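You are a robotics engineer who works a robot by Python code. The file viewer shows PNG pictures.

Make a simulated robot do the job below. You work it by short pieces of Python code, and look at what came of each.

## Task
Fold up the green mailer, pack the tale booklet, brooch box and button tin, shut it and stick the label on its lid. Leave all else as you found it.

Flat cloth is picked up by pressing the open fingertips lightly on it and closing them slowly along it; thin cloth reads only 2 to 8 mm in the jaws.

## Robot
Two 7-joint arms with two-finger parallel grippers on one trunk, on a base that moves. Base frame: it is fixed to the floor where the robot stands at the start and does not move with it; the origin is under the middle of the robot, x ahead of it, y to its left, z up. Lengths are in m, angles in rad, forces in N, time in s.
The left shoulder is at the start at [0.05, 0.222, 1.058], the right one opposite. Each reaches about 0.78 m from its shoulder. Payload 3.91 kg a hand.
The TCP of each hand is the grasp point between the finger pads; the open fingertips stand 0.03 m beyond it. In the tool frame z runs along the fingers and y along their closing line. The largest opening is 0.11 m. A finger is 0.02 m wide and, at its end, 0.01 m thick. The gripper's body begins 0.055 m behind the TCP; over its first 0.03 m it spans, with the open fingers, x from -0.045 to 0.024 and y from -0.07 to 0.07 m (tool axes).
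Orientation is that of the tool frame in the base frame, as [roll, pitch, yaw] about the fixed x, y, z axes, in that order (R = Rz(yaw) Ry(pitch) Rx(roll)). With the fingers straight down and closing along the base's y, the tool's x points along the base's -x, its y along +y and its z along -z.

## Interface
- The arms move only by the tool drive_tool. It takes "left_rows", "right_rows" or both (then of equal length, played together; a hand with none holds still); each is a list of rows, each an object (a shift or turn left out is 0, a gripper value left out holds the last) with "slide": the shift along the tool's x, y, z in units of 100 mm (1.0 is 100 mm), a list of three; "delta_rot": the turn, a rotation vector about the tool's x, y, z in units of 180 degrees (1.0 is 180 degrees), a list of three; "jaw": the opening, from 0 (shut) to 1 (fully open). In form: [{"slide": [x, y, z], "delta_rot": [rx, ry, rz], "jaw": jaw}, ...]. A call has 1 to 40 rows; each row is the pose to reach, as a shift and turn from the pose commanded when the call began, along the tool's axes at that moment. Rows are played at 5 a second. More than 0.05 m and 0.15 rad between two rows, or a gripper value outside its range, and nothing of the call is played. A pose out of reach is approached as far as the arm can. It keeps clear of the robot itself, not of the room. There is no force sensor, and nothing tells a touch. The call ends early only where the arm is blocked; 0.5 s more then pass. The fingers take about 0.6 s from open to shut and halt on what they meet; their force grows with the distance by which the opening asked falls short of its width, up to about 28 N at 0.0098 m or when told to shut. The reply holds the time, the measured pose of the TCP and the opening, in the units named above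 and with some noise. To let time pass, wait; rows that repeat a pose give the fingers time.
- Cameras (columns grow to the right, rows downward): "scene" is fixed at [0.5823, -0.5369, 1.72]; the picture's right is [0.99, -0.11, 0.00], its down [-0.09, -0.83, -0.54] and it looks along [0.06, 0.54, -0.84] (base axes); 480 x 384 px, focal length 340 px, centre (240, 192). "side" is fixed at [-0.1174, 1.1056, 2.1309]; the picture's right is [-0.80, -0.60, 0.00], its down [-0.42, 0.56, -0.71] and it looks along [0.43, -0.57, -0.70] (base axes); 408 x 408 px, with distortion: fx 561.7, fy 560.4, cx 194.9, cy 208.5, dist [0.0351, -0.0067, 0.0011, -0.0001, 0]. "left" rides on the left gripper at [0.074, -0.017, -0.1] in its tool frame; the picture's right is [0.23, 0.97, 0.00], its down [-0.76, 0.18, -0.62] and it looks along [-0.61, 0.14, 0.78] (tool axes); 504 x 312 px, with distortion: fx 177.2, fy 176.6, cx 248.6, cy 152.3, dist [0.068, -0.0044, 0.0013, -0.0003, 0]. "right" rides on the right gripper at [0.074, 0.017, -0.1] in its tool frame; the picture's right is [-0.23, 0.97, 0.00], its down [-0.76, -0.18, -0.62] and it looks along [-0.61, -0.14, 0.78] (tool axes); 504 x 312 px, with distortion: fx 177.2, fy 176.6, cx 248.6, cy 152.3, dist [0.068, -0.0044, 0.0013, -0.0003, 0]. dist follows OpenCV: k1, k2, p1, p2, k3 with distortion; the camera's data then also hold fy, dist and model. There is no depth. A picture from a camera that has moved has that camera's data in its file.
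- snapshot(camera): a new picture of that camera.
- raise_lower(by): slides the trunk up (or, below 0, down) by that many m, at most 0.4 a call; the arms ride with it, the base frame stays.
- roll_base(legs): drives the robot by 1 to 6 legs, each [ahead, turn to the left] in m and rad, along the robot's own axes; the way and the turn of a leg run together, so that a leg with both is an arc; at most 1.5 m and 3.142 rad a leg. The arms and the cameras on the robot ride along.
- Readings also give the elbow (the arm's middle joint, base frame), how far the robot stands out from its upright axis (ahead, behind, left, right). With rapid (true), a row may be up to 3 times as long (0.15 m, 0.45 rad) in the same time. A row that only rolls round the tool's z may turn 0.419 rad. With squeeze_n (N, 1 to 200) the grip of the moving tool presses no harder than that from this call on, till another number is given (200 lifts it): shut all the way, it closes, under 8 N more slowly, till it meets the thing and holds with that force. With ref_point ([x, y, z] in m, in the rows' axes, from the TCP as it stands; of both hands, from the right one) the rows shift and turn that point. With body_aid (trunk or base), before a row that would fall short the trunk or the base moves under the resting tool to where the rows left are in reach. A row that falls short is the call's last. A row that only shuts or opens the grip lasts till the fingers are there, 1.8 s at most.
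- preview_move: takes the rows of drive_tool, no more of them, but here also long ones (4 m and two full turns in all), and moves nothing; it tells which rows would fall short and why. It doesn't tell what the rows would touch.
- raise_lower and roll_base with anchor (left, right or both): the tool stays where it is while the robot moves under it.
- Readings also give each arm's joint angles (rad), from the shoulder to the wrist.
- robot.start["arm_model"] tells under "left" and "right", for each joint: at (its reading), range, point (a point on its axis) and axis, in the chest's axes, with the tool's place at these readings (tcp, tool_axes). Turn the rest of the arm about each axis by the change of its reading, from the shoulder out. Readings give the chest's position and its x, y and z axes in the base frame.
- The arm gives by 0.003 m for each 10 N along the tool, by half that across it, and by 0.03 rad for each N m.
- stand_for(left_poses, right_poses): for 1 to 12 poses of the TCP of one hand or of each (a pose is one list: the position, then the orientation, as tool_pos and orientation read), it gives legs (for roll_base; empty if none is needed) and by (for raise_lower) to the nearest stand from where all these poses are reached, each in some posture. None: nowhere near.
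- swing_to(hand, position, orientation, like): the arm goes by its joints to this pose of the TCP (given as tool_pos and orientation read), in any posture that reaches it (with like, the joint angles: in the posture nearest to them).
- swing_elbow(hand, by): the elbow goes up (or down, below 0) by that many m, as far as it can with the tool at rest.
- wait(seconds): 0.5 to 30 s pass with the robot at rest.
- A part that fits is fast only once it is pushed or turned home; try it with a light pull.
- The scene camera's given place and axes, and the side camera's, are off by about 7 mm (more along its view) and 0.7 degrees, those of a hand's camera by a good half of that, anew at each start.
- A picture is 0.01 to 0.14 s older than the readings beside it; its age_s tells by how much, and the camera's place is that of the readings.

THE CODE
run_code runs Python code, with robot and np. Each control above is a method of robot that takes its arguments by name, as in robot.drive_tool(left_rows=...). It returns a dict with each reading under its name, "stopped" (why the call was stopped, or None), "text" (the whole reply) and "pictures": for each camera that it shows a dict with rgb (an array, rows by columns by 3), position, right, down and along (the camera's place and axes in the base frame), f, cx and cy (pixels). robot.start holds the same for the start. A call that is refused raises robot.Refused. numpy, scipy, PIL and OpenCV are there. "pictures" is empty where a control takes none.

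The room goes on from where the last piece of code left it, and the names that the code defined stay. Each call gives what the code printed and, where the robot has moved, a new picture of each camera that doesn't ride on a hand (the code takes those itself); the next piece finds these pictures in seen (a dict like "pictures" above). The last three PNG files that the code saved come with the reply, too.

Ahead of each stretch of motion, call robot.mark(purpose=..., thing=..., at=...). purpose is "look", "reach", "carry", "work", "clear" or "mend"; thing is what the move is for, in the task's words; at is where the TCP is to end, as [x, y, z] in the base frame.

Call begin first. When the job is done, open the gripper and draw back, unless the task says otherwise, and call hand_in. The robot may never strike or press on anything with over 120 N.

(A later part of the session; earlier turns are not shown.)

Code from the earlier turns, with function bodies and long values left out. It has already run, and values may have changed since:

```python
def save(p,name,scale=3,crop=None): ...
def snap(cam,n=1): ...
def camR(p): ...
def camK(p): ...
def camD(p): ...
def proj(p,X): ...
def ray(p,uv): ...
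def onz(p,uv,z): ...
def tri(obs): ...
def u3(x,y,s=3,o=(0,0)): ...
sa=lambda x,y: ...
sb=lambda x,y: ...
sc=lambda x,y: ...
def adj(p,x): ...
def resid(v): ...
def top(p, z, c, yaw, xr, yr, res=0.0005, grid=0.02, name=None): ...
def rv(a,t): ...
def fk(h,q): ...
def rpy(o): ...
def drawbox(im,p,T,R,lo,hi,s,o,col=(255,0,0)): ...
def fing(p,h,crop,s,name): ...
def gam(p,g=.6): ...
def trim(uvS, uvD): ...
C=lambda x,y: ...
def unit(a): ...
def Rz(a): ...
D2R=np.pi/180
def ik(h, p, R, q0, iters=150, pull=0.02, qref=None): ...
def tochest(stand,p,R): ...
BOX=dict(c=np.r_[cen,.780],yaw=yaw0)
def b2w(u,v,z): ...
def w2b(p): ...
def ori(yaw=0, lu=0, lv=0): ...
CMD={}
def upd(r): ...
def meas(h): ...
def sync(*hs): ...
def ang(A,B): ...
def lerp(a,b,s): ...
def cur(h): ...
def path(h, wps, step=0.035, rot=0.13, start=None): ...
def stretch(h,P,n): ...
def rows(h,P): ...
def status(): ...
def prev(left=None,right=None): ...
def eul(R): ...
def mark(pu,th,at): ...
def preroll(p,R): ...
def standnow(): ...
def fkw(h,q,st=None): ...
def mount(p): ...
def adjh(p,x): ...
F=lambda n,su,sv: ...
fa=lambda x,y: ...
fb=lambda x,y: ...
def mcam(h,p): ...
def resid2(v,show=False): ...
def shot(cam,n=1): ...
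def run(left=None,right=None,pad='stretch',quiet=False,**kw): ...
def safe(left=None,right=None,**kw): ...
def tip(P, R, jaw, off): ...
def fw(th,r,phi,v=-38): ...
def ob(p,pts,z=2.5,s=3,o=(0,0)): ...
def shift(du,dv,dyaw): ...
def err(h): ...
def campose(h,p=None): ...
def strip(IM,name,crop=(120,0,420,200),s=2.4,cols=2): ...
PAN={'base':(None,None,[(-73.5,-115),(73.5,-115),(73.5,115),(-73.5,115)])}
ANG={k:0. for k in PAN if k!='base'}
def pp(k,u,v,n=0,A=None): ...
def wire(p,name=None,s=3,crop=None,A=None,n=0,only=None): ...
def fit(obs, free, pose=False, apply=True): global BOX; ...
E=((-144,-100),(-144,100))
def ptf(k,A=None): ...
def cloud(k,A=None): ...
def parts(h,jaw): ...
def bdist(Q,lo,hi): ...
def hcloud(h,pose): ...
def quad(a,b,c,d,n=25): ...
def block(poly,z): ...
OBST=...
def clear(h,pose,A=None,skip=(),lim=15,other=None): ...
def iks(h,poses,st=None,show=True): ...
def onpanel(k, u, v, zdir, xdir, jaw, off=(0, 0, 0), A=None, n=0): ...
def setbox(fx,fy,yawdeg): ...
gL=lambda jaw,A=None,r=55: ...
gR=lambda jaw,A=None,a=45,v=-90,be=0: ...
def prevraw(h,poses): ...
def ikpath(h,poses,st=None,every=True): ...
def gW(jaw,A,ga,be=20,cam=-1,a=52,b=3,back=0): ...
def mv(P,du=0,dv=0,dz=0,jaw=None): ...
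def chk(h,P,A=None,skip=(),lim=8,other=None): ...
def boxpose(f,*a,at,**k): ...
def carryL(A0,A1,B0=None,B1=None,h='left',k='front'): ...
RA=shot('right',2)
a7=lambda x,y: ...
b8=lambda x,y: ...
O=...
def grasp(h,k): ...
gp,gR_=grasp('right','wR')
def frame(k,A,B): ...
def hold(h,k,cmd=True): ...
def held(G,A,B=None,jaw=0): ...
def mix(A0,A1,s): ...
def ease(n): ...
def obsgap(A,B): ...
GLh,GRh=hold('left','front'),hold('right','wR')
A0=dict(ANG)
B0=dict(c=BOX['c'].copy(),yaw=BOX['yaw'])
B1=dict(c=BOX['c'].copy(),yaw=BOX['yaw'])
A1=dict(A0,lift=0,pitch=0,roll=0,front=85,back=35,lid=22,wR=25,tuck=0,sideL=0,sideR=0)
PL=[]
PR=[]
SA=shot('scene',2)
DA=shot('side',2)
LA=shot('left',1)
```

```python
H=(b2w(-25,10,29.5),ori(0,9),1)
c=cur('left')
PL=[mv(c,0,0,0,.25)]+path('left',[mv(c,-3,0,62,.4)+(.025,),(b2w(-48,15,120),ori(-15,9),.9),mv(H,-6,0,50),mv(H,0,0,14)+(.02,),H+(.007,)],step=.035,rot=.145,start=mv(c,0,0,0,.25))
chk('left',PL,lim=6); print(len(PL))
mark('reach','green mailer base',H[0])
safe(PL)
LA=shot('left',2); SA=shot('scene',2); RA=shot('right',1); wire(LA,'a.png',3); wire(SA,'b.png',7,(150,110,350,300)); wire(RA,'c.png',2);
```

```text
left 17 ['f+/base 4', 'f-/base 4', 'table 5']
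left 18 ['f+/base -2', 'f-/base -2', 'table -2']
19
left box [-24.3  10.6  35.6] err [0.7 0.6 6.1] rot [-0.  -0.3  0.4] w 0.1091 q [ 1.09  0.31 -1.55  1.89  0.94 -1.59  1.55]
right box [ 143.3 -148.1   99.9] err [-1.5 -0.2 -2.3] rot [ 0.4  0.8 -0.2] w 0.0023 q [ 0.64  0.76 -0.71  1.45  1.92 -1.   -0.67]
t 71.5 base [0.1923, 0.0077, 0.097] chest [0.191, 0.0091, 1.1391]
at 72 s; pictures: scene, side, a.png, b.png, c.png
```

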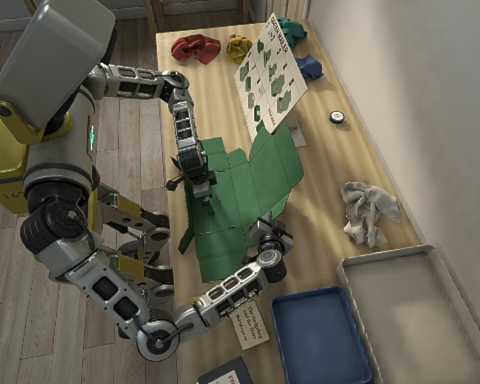

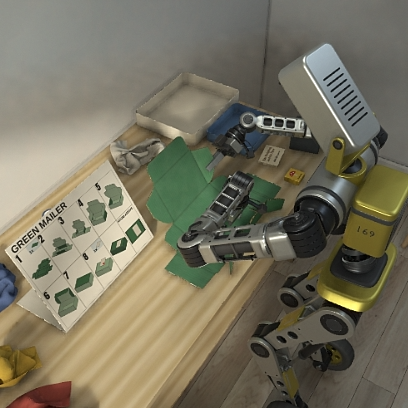

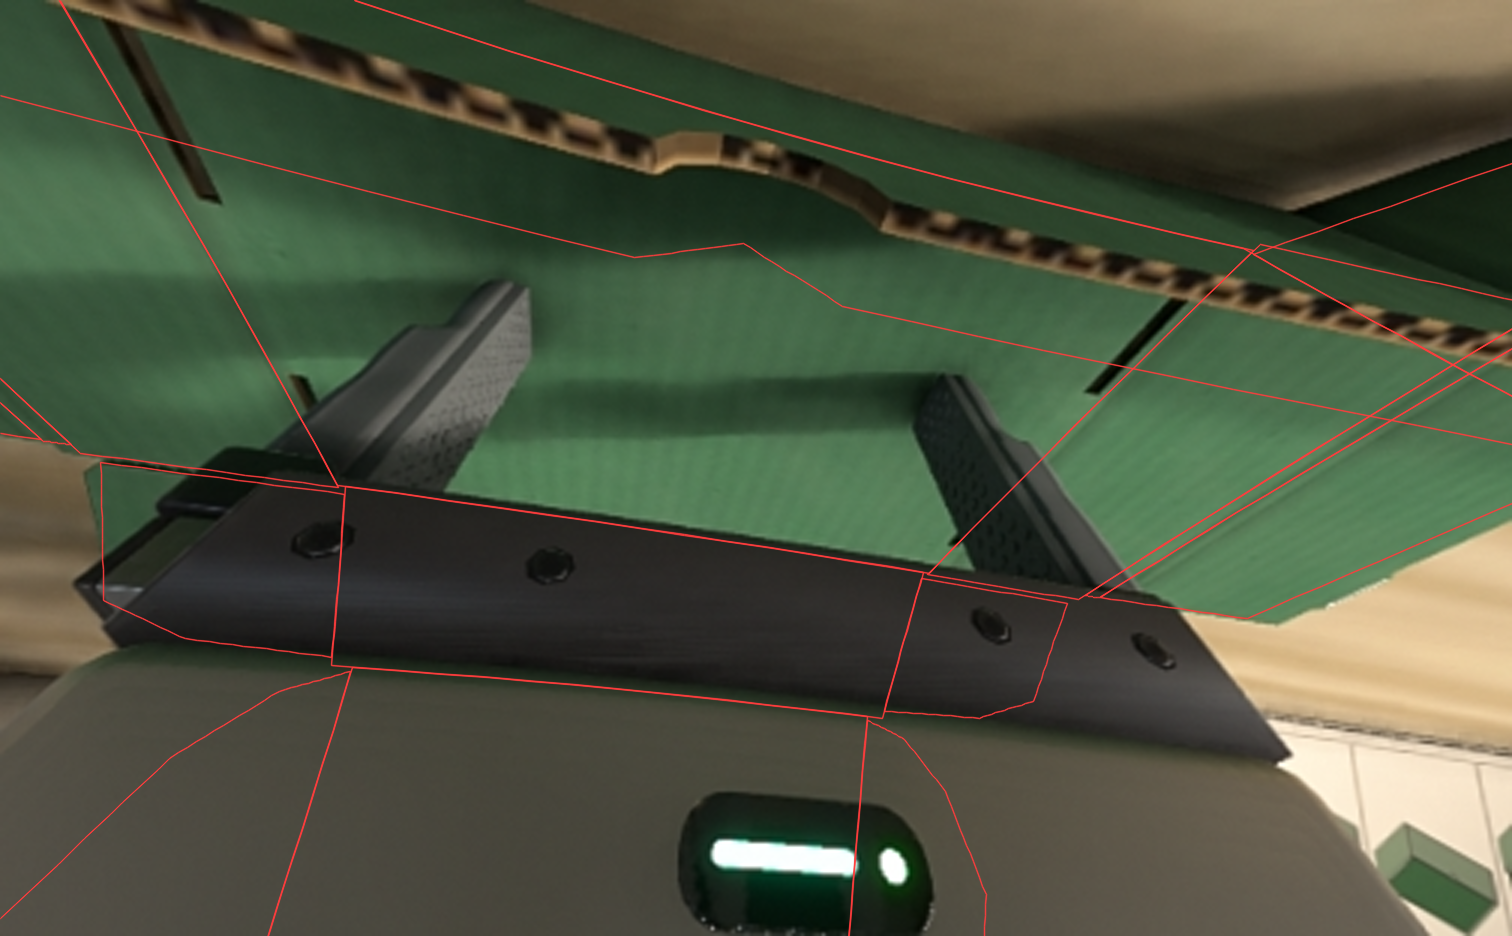

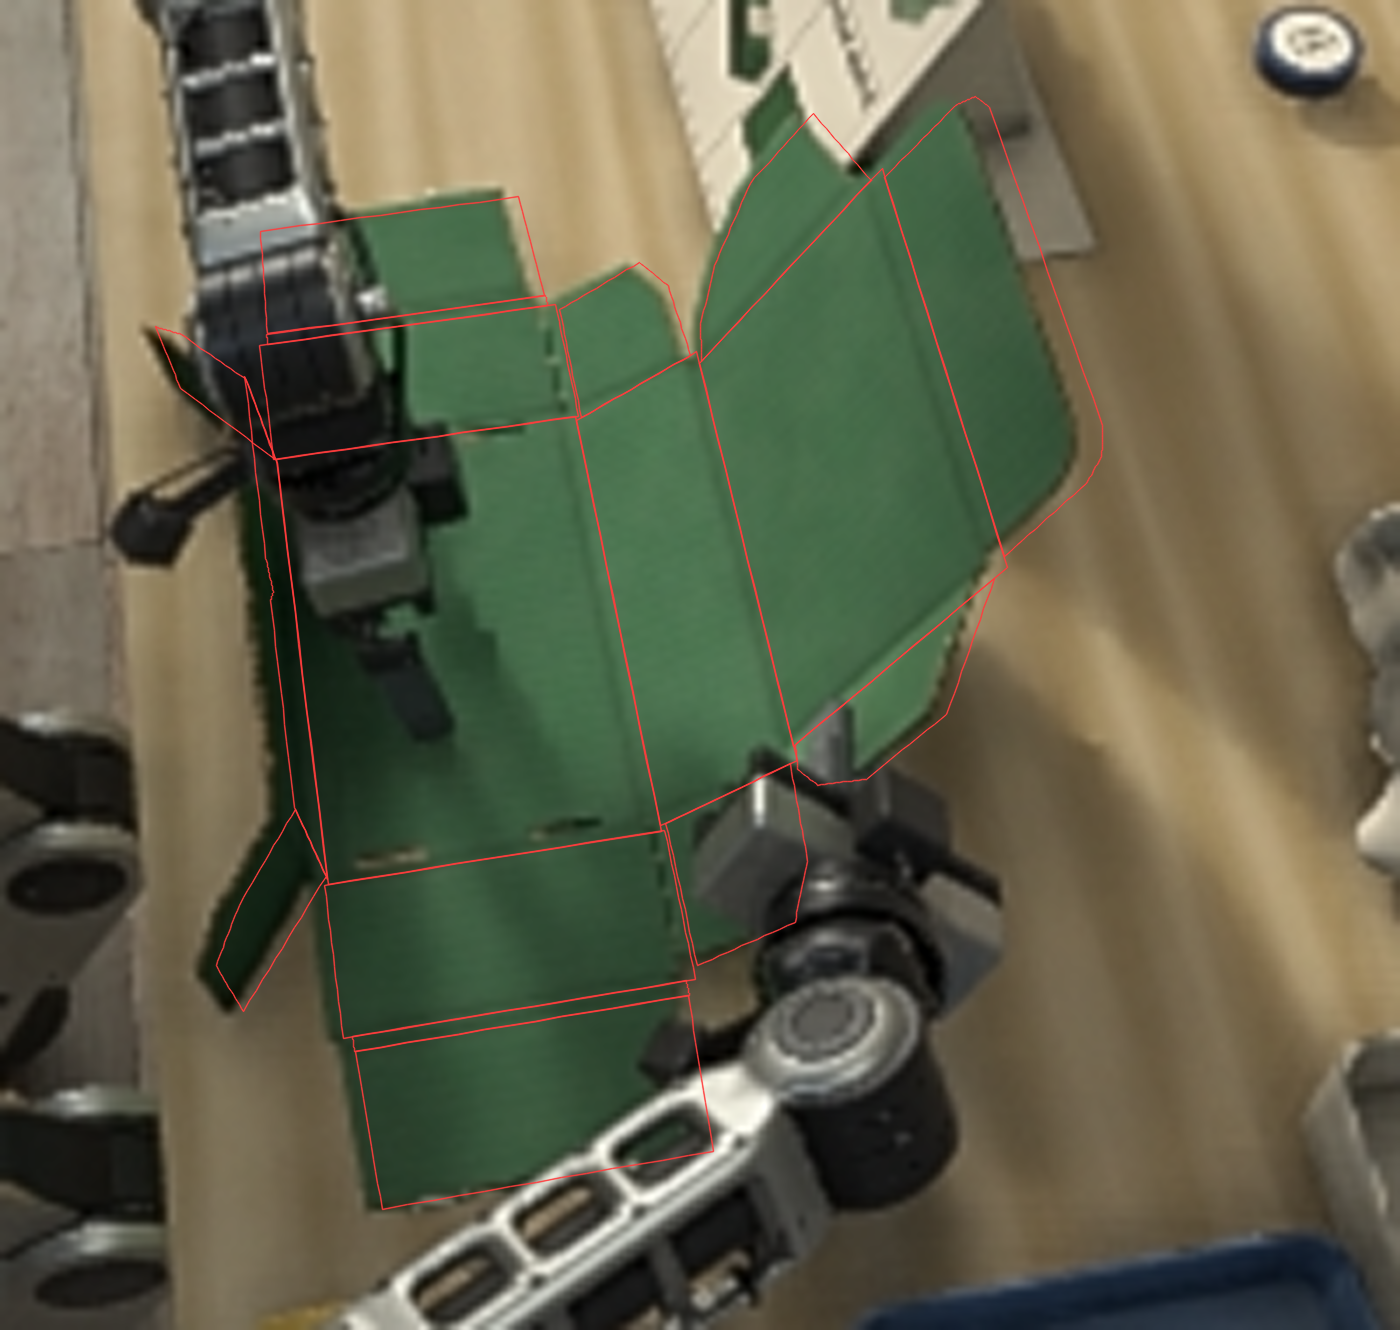

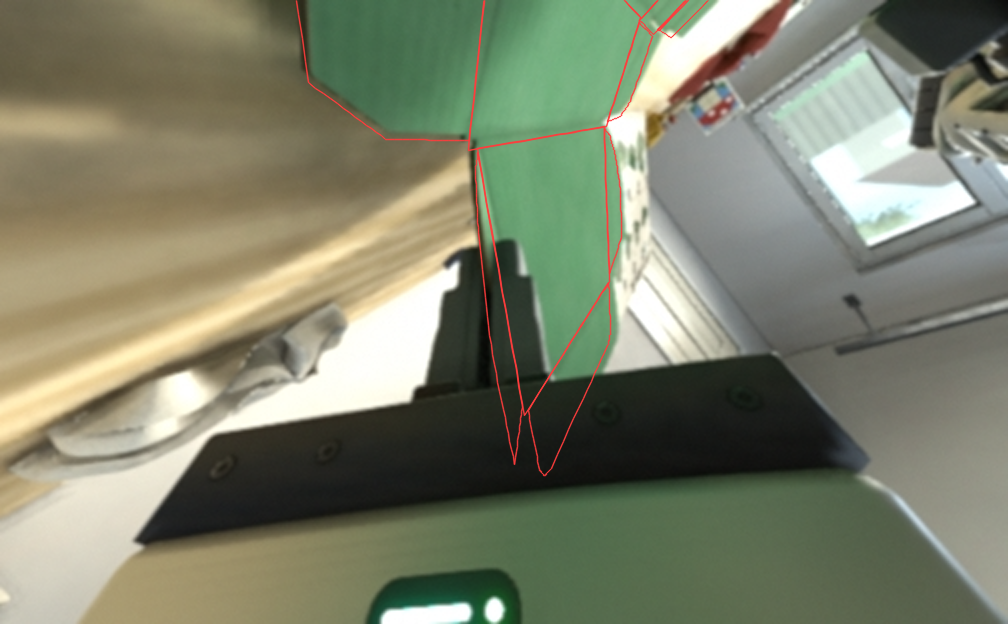

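```python
O=[(SA,a7(390,858),'base',(-39,-108.8)),(SA,a7(565,826),'base',(39,-108.8)),(SA,a7(492,432),'base',(39,108.8)),(SA,a7(500,189),'inL',(67.7,261.2)),(SA,a7(368,1208),'inR',(-67.7,-261.2)),
(SA,a7(697,365),'lid',(146.5,105.5)),(SA,a7(793,122),'wL',(260,165.5)),(SA,a7(930,370),'lid',(289,-80),(289,80)),(SA,a7(1020,280),'tuck',(354,-80),(354,80)),
(LA,u3(210,202),'base',(-24,-108.8,1.5)),(LA,u3(1093,393),'base',(-24,108.8,1.5)),(LA,u3(301,376),'base',(24,-108.8,1.5)),(LA,u3(1278,624),'inL',(67.7,261.2)),(LA,u3(400,90),'front')+E,(LA,u3(1200,282),'front')+E,
(RA,u3(477,146,2),'lid',(146.5,-105.5)),(RA,u3(312,80,2),'eBR',(126.6,-181)),(RA,u3(607,125,2),'lid',(146.5,105.5))]
fit(O,['front','back','lid','tuck','eBR','pitch'],pose=True)
gp,gR_=grasp('right','lid'); print(gp,gp+gR_[:,2]*30,gR_)
ANG['wR']=np.degrees(np.arctan2(-gR_[2,2],gR_[1,2])); gp,gR_=grasp('right','wR'); print(ANG['wR'],gp,gp+gR_[:,2]*30,gR_)
```

```text
{'front': np.float64(83.7), 'back': np.float64(26.9), 'lid': np.float64(30.5), 'tuck': np.float64(5.7), 'eBR': np.float64(-1.6), 'pitch': np.float64(1.7)} pose [-5.69  1.47  0.67] res [ 0.6 -0.1  0.8 -0.2  0.1 -0.2  0.1  0.1  1.  -0.  -0.6 -0.7  0.4 -1.9 -0.1 -0.  -1.4  2.3  0.7  1.3 -1.5  2.4 -0.  -1.3  0.5 -0.6  0.5 -0.5  0.9
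 -1.8 -0.6 -1.3]
[ 201.9963 -151.2987   22.9947] [ 194.0089 -125.4127   10.1061] [[-0.9639 -0.0097 -0.2662]
 [-0.2428  0.4433  0.8629]
 [ 0.1096  0.8963 -0.4296]]
26.468830234143542 [ 201.9963 -156.0783    0.3286] [ 194.0089 -127.1612    0.3286] [[-0.9639 -0.0097 -0.2662]
 [-0.2662 -0.0027  0.9639]
 [-0.0101  0.9999  0.    ]]
at 72 s; pictures: none, as the robot has not moved
```

```python
ANG.update(pitch=0,tuck=0,eBR=0)
A0=dict(ANG,back=29,lid=29); A1=dict(ANG,back=86,lid=2,wR=8)
PR=[mv(cur('right'),jaw=.13)]
for s in ease(11):
    A=mix(A0,A1,s); t_=min(1,s*1.3); PR.append(gW(.13,A,A['wR'],be=15.4+6.6*t_,a=48.5+19.5*t_,b=21.5-16*t_)); c=clear('right',PR[-1],A,('wR',),6,cur('left'))
    if c: print(s,c)
print(w2b(PR[0][0]),w2b(PR[1][0]))
for th,fl,ga in[(115,-15,0),(140,-18,-5),(160,-20,-8)]:
    A=dict(ANG,back=th,lid=fl,wR=ga); print(th,clear('right',gW(.03,A,ga,22,a=68,b=5),A,('wR','lid'),20), clear('left',cur('left'),A,('base',),15) if th<120 else '')
mark('work','green mailer back wall',PR[-1][0])
safe(None,PR); ANG.update(A1)
RA=shot('right',1); SA=shot('scene',2); wire(RA,'a.png',3); wire(SA,'b.png',7,(150,90,350,300));
```

```text
[ 148.7163 -151.1013  102.1695] [ 145.5017 -149.9081  100.7894]
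115 [] ['table -2']
140 [] 
160 ['f+/front 19', 'f+/eFR 19'] 
left box [-16.8   9.1  34.7] err [2.5 0.3 5.2] rot [-0.3 -0.5  1. ] w 0.1093 q [ 1.09  0.31 -1.55  1.89  0.93 -1.58  1.56]
right box [  78.4 -143.6  149.6] err [ 1.8 -5.1 -3.1] rot [-0.6  0.2 -0.6] w 0.016 q [ 0.51  0.88 -0.58  1.74  2.   -1.04 -1.1 ]
t 74.6 base [0.1923, 0.0076, 0.097] chest [0.1914, 0.0086, 1.1396]
at 75 s; pictures: scene, side, a.png, b.png
```

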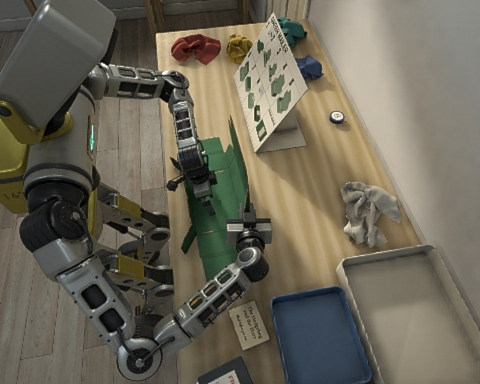

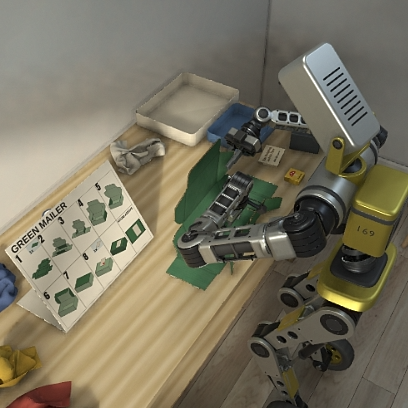

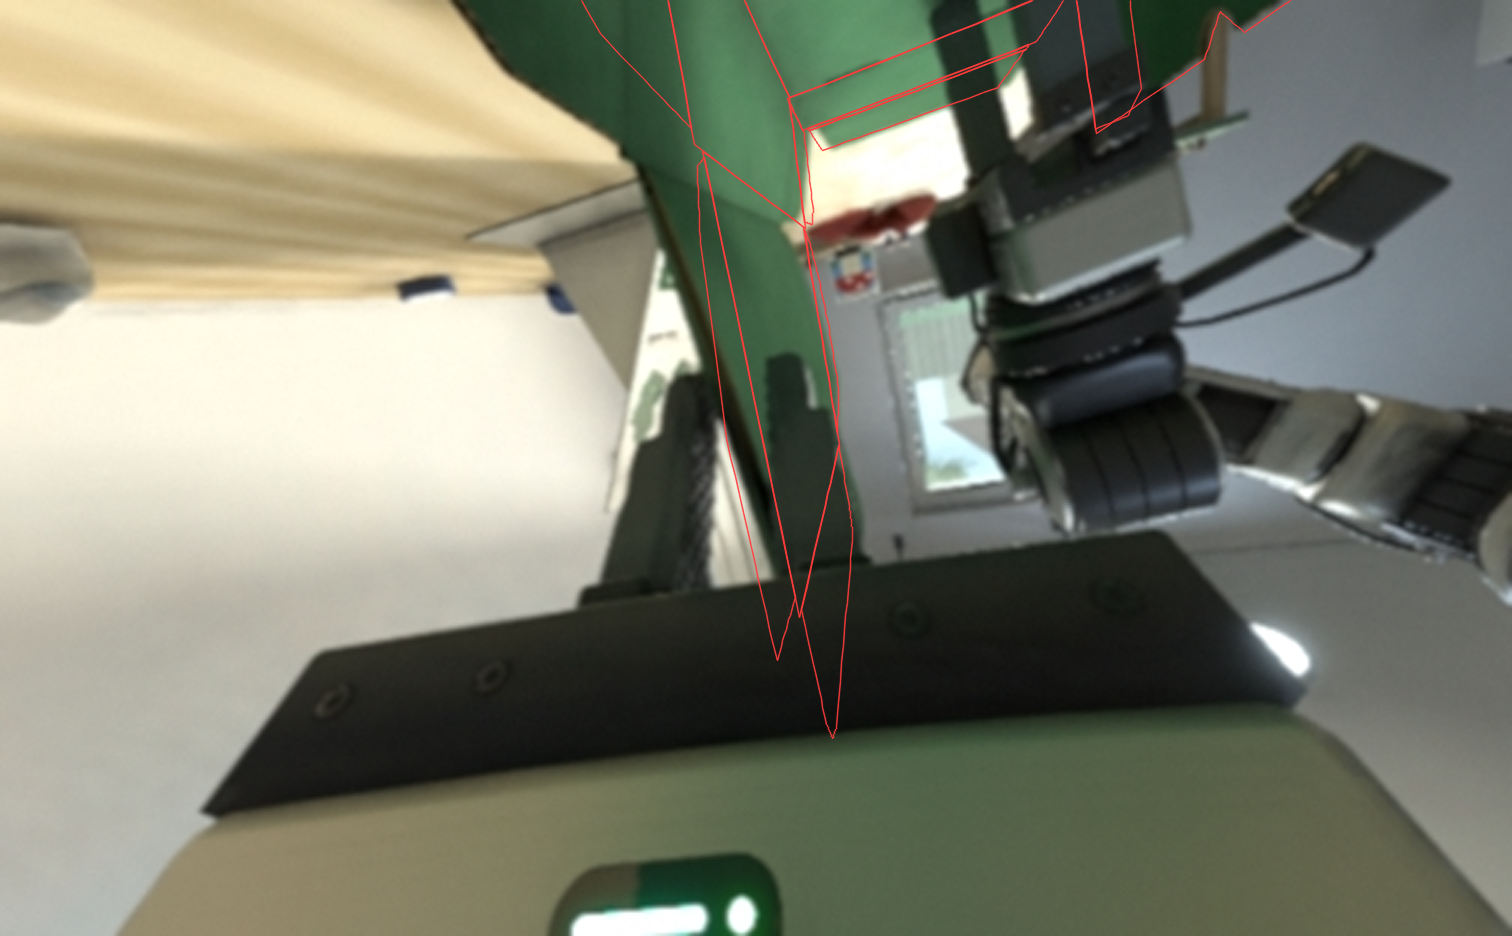

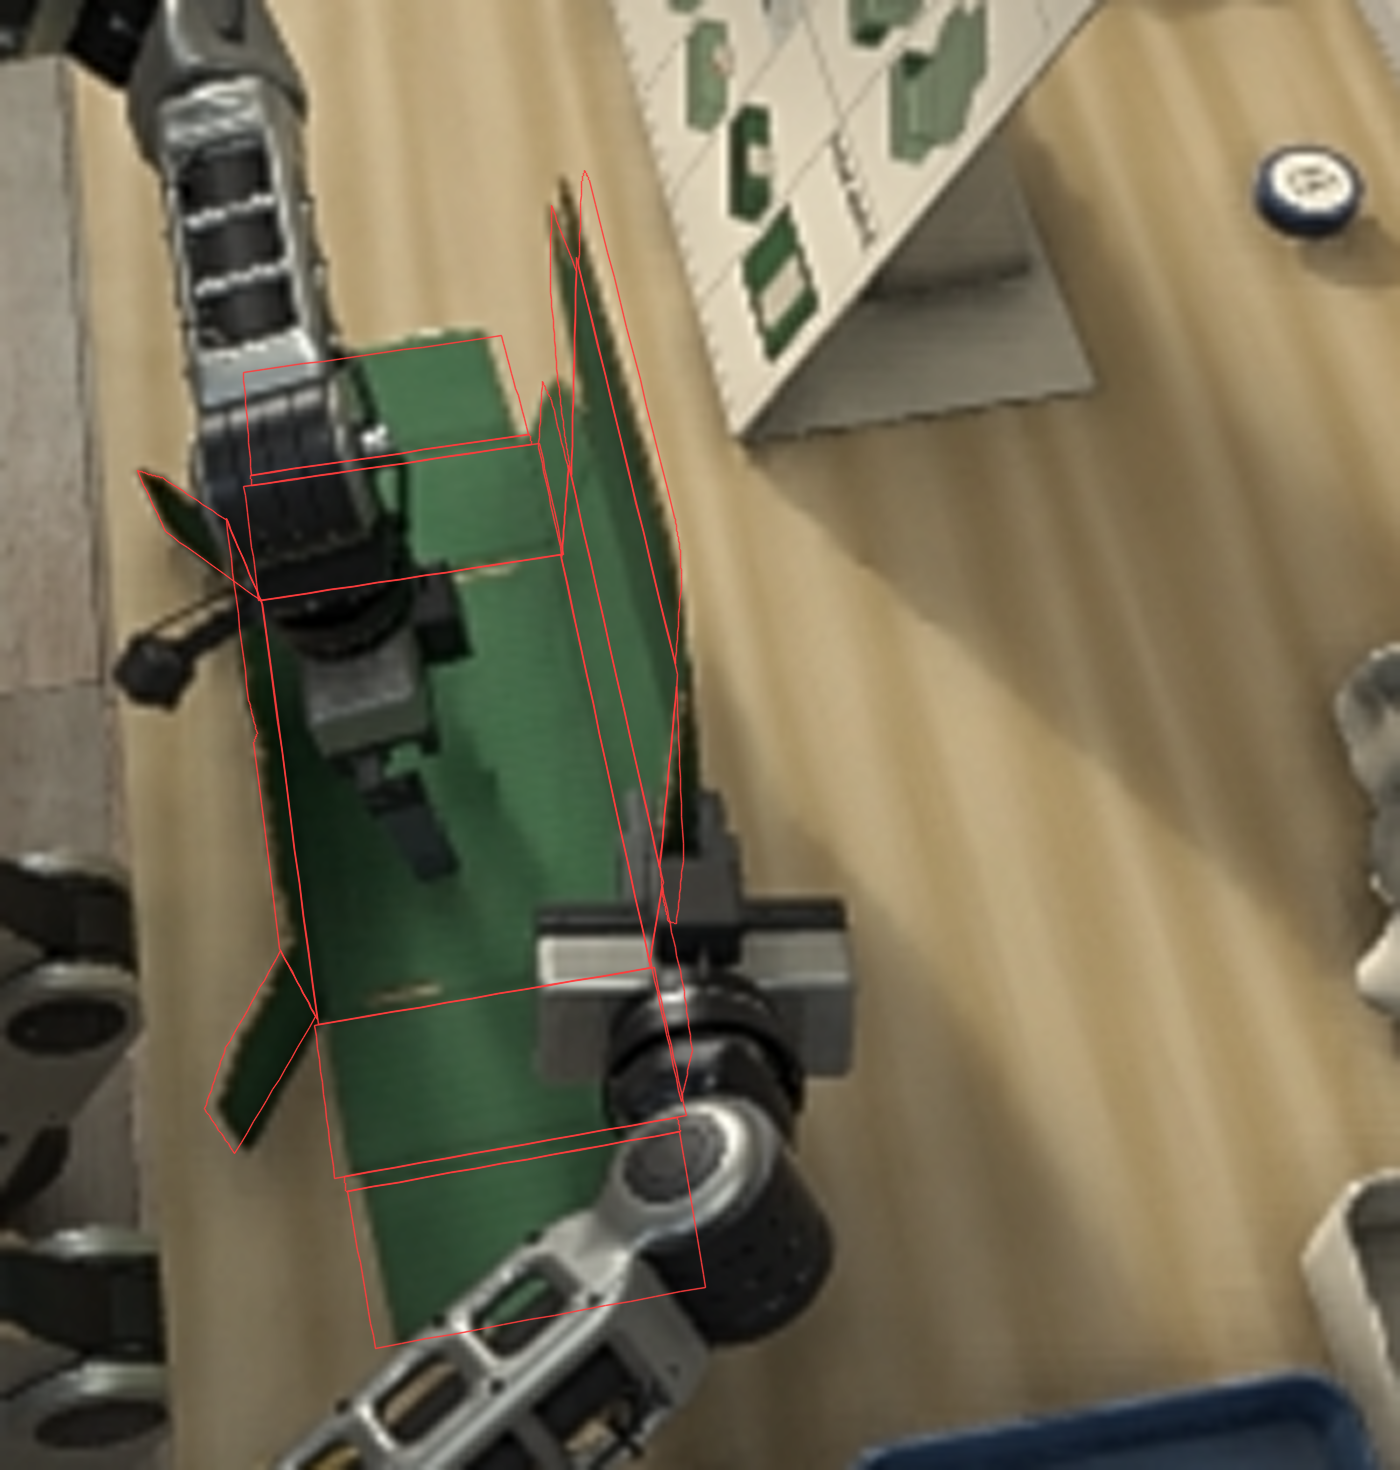

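```python
c=cur('right')
run(None,[mv(c,0,-3.5,-1,0)]*2)
RA=shot('right',2); SA=shot('scene',2); DA=shot('side',2); LA=shot('left',1); save(RA,'a.png',3); save(SA,'b.png',7,(150,90,350,300)); save(DA,'c.png',8,(140,110,300,290))
```

```text
left box [-17.1   9.5  33.6] err [2.1 0.8 4.1] rot [ 0.1 -0.3  0.6] w 0.1091 q [ 1.09  0.31 -1.56  1.89  0.93 -1.58  1.55]
right box [  79.1 -144.1  152.3] err [ 2.4 -2.1  0.6] rot [-0.1 -0.7 -1. ] w 0.0057 q [ 0.5   0.89 -0.56  1.75  2.01 -1.04 -1.12]
t 75.3 base [0.1924, 0.0076, 0.097] chest [0.1921, 0.0081, 1.1402]
at 75 s; pictures: scene, side, a.png, b.png, c.png
```

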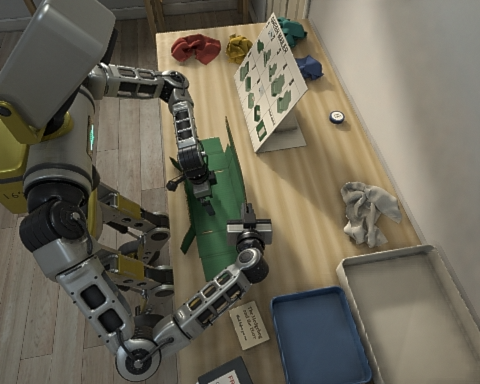

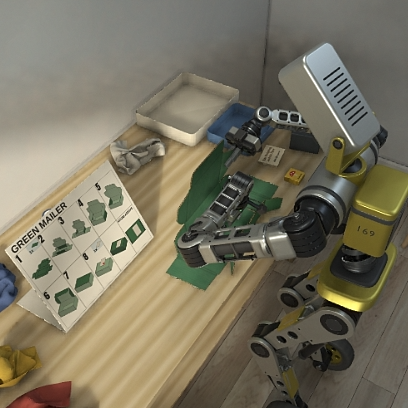

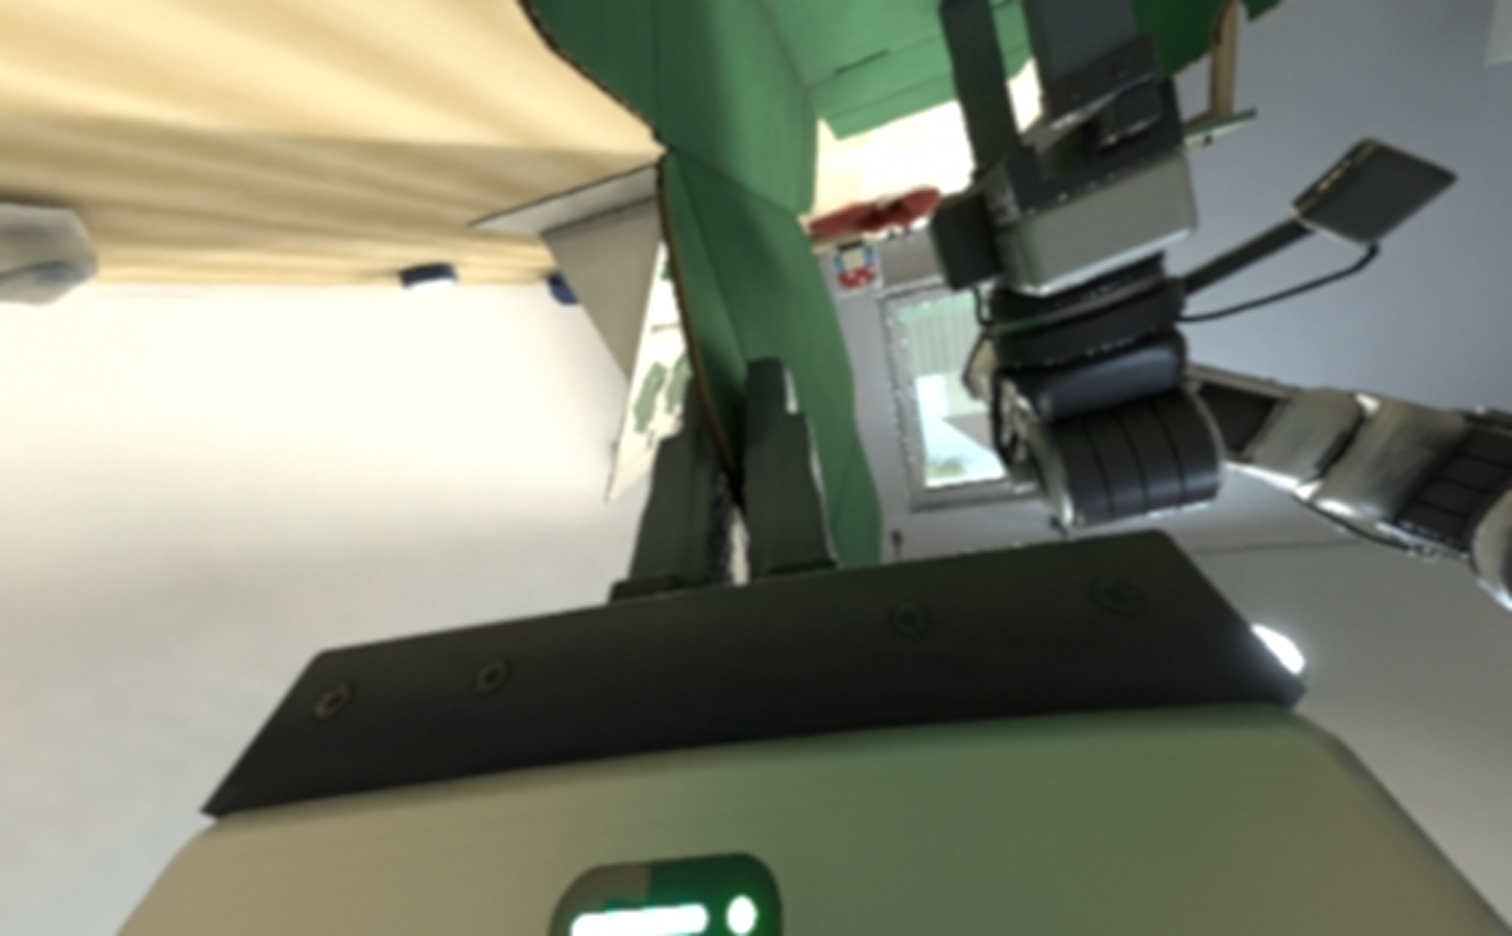

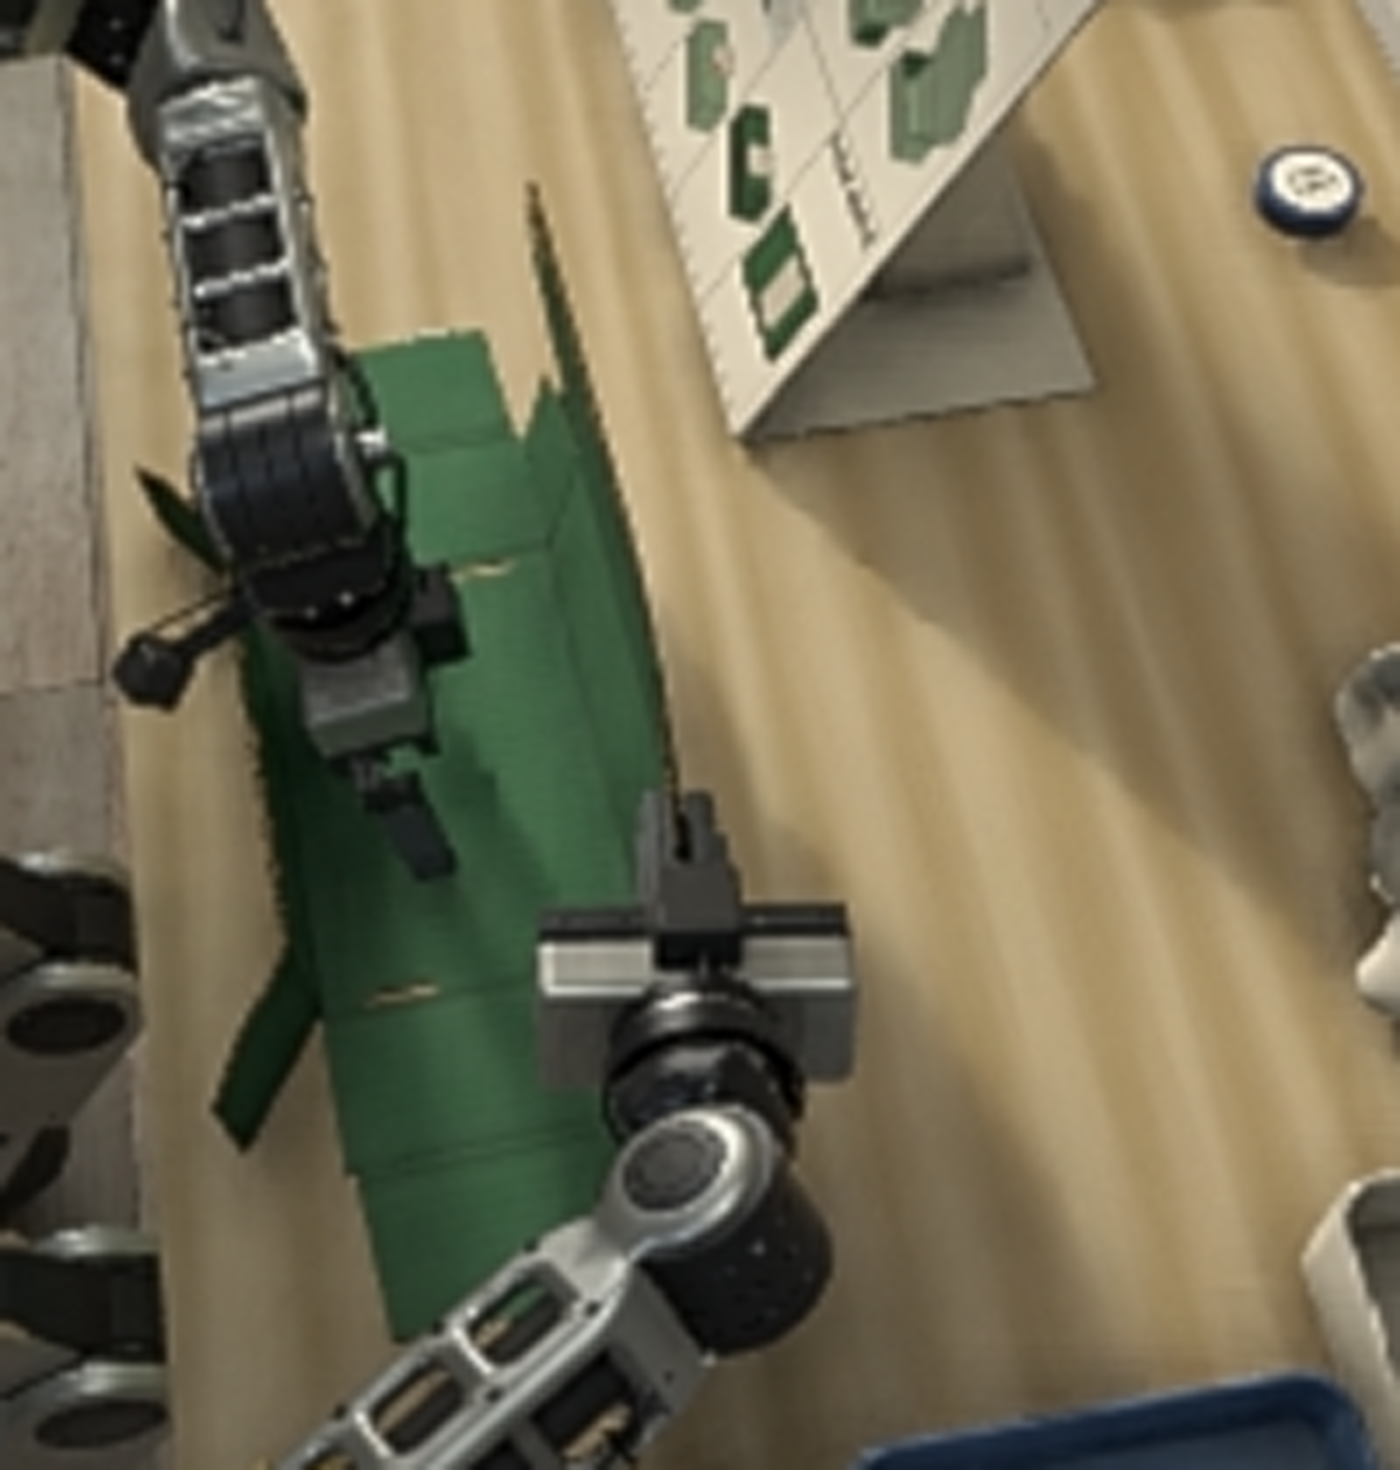

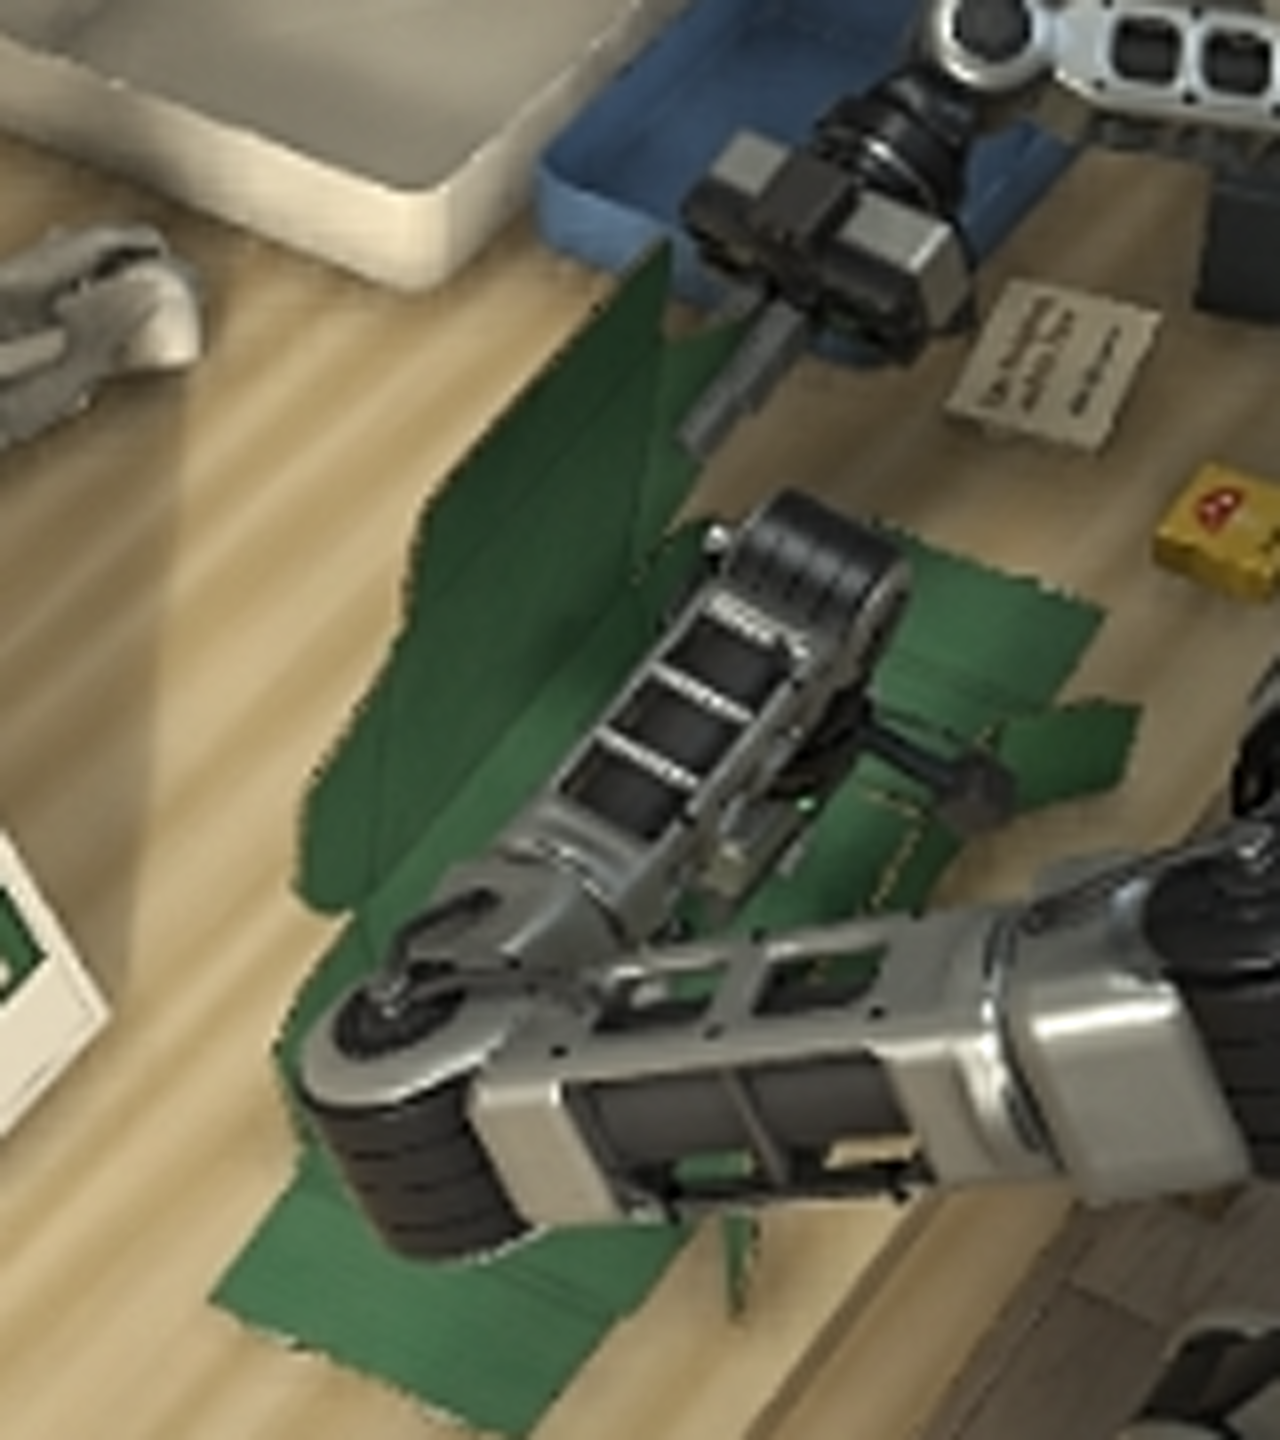

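```python
a7=lambda x,y:u3(x,y,7,(150,90)); b8=lambda x,y:u3(x,y,8,(140,110))
ANG.update(back=76,lid=20,wR=5)
O=[(SA,a7(400,995),'base',(-39,-108.8)),(SA,a7(482,571),'base',(39,108.8)),(SA,a7(481,331),'inL',(67.7,261.2)),(SA,a7(397,1340),'inR',(-67.7,-261.2)),(SA,a7(545,378),'eBL',(126.6,181)),(SA,a7(600,420),'tuck',(354,-80),(354,80)),(SA,a7(660,700),'tuck',(354,-80),(354,80)),
(DA,b8(208,1299),'inL',(67.7,261.2)),(DA,b8(1106,609),'inR',(-67.7,-261.2)),(DA,b8(520,400),'tuck',(354,-80),(354,80)),(DA,b8(500,735),'lid',(145.5,-80),(145.5,80)),(DA,b8(310,790),'wL',(260,165.5)),(DA,b8(635,580),'lid',(146.5,-105.5)),
(RA,u3(668,149),'lid',(146.5,-105.5)),(RA,u3(800,218),'lid',(146.5,105.5)),(RA,u3(555,50),'eBR',(139,-158)),(RA,u3(836,138),'inL',(67.7,261.2)),(RA,u3(735,480),'wR',(209.4,-166)),(RA,u3(690,345),'wR',(172,-145),(209.4,-166)),(RA,u3(843,500),'lid',(289,-80),(289,80))]
fit(O,['back','lid','tuck','eBR','wR','wL'],pose=True)
gp,gR_=grasp('right','wR'); print(gp,gp+gR_[:,2]*30,gR_); wire(RA,'a.png',3);
```

```text
{'back': np.float64(85.8), 'lid': np.float64(5.7), 'tuck': np.float64(12.6), 'eBR': np.float64(-1.9), 'wR': np.float64(11.0), 'wL': np.float64(2.6)} pose [ 5.28 -3.74  2.03] res [  2.4   1.4   2.1   1.1   1.9   1.1   2.3   2.2  -0.7   0.7   1.2  -1.4  -0.2  -1.9  -0.8  -1.3   0.5   1.1   0.4  -1.1   1.1  -1.1   4.4   0.4
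   2.1   0.6  -1.5  -4.3  -1.3   0.3  -7.2 -19.5   3.1   3.6]
[ 224.7321 -143.7228    2.0883] [ 213.2472 -116.0136    2.6297] [[-0.9226  0.0482 -0.3828]
 [-0.3833  0.0004  0.9236]
 [ 0.0446  0.9988  0.018 ]]
at 75 s; pictures: a.png
```

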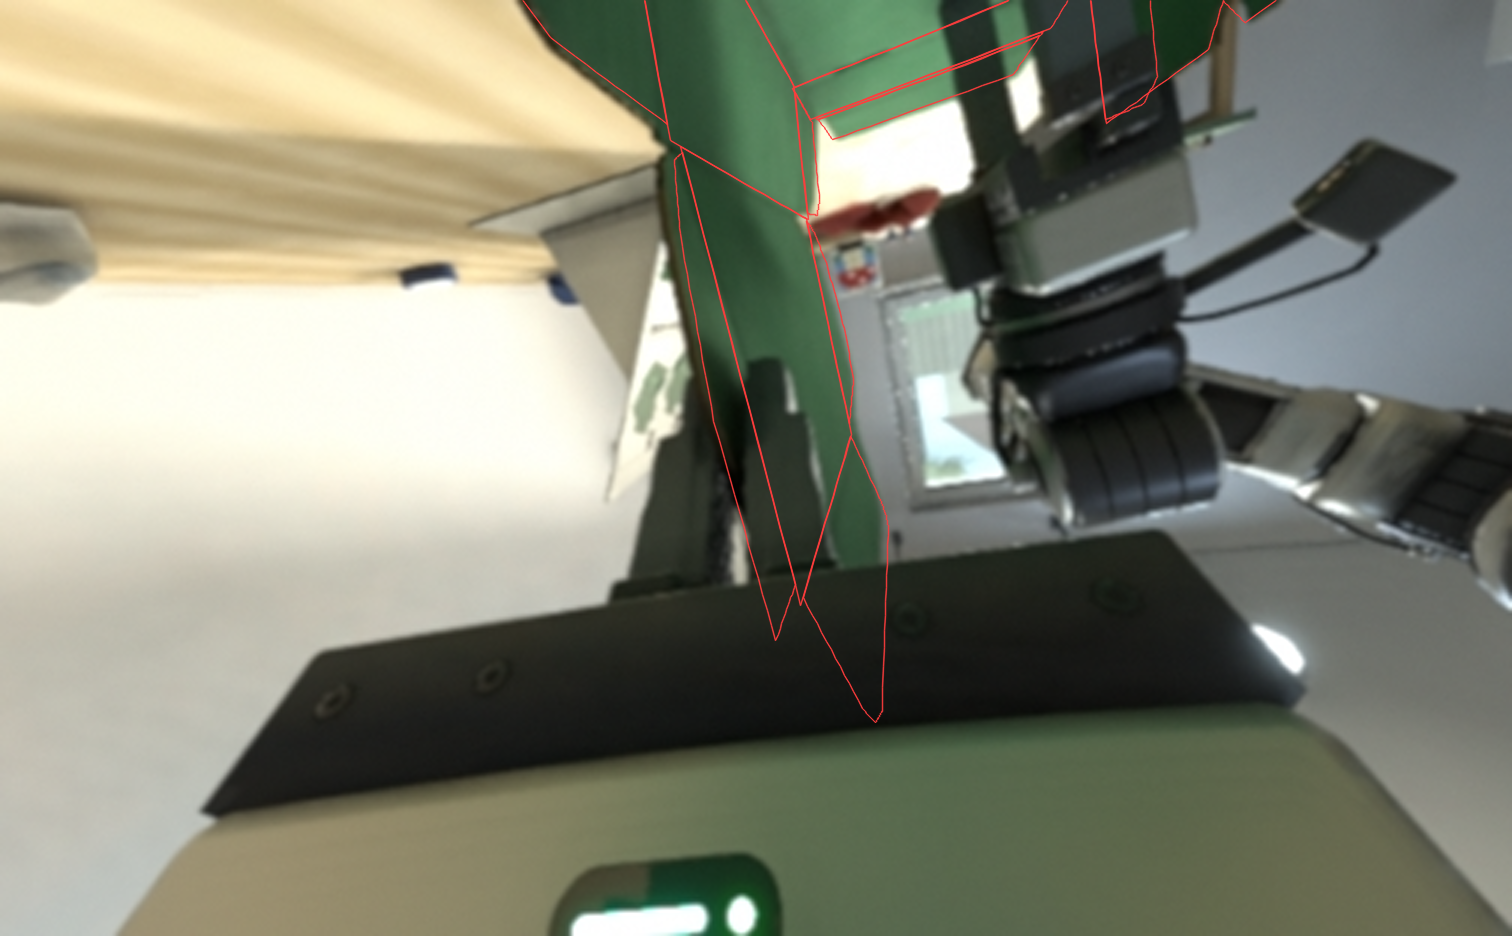

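```python
O2=[o for o in O if not(o[2]=='wR' and len(o)==4)]+[(RA,u3(728,470),'wR',(172,-145),(209.4,-166))]
ANG['tuck']=0
fit(O2,['back','lid','eBR','wR','wL'],pose=True)
gp,gR_=grasp('right','wR'); print(gp,gp+gR_[:,2]*30,gR_); wire(RA,'a.png',3); wire(DA,'b.png',7,(140,110,300,290));
print(campose('right')[0],meas('right')[0])
```

```text
{'back': np.float64(76.9), 'lid': np.float64(20.1), 'eBR': np.float64(0.6), 'wR': np.float64(8.6), 'wL': np.float64(-1.0)} pose [-5.12  5.88 -0.13] res [ 0.4  0.   0.3 -0.   0.4  0.1 -0.1  0.6  0.  -0.4  1.1 -1.4  0.   0.   0.   0.2  0.5 -0.3 -0.4  0.7 -1.2 -0.3  0.3  1.7 -0.7  0.9 -0.1 -1.1  0.7
  0.2  1.5 -0.3 -1. ]
[ 227.4835 -148.9908    0.7204] [ 215.6102 -121.4461    1.2782] [[-0.9076  0.1404 -0.3958]
 [-0.3941  0.0405  0.9182]
 [ 0.1449  0.9893  0.0186]]
[ 0.6532 -0.0994  0.9311] [ 0.6531 -0.096   0.9321]
at 75 s; pictures: a.png, b.png
```

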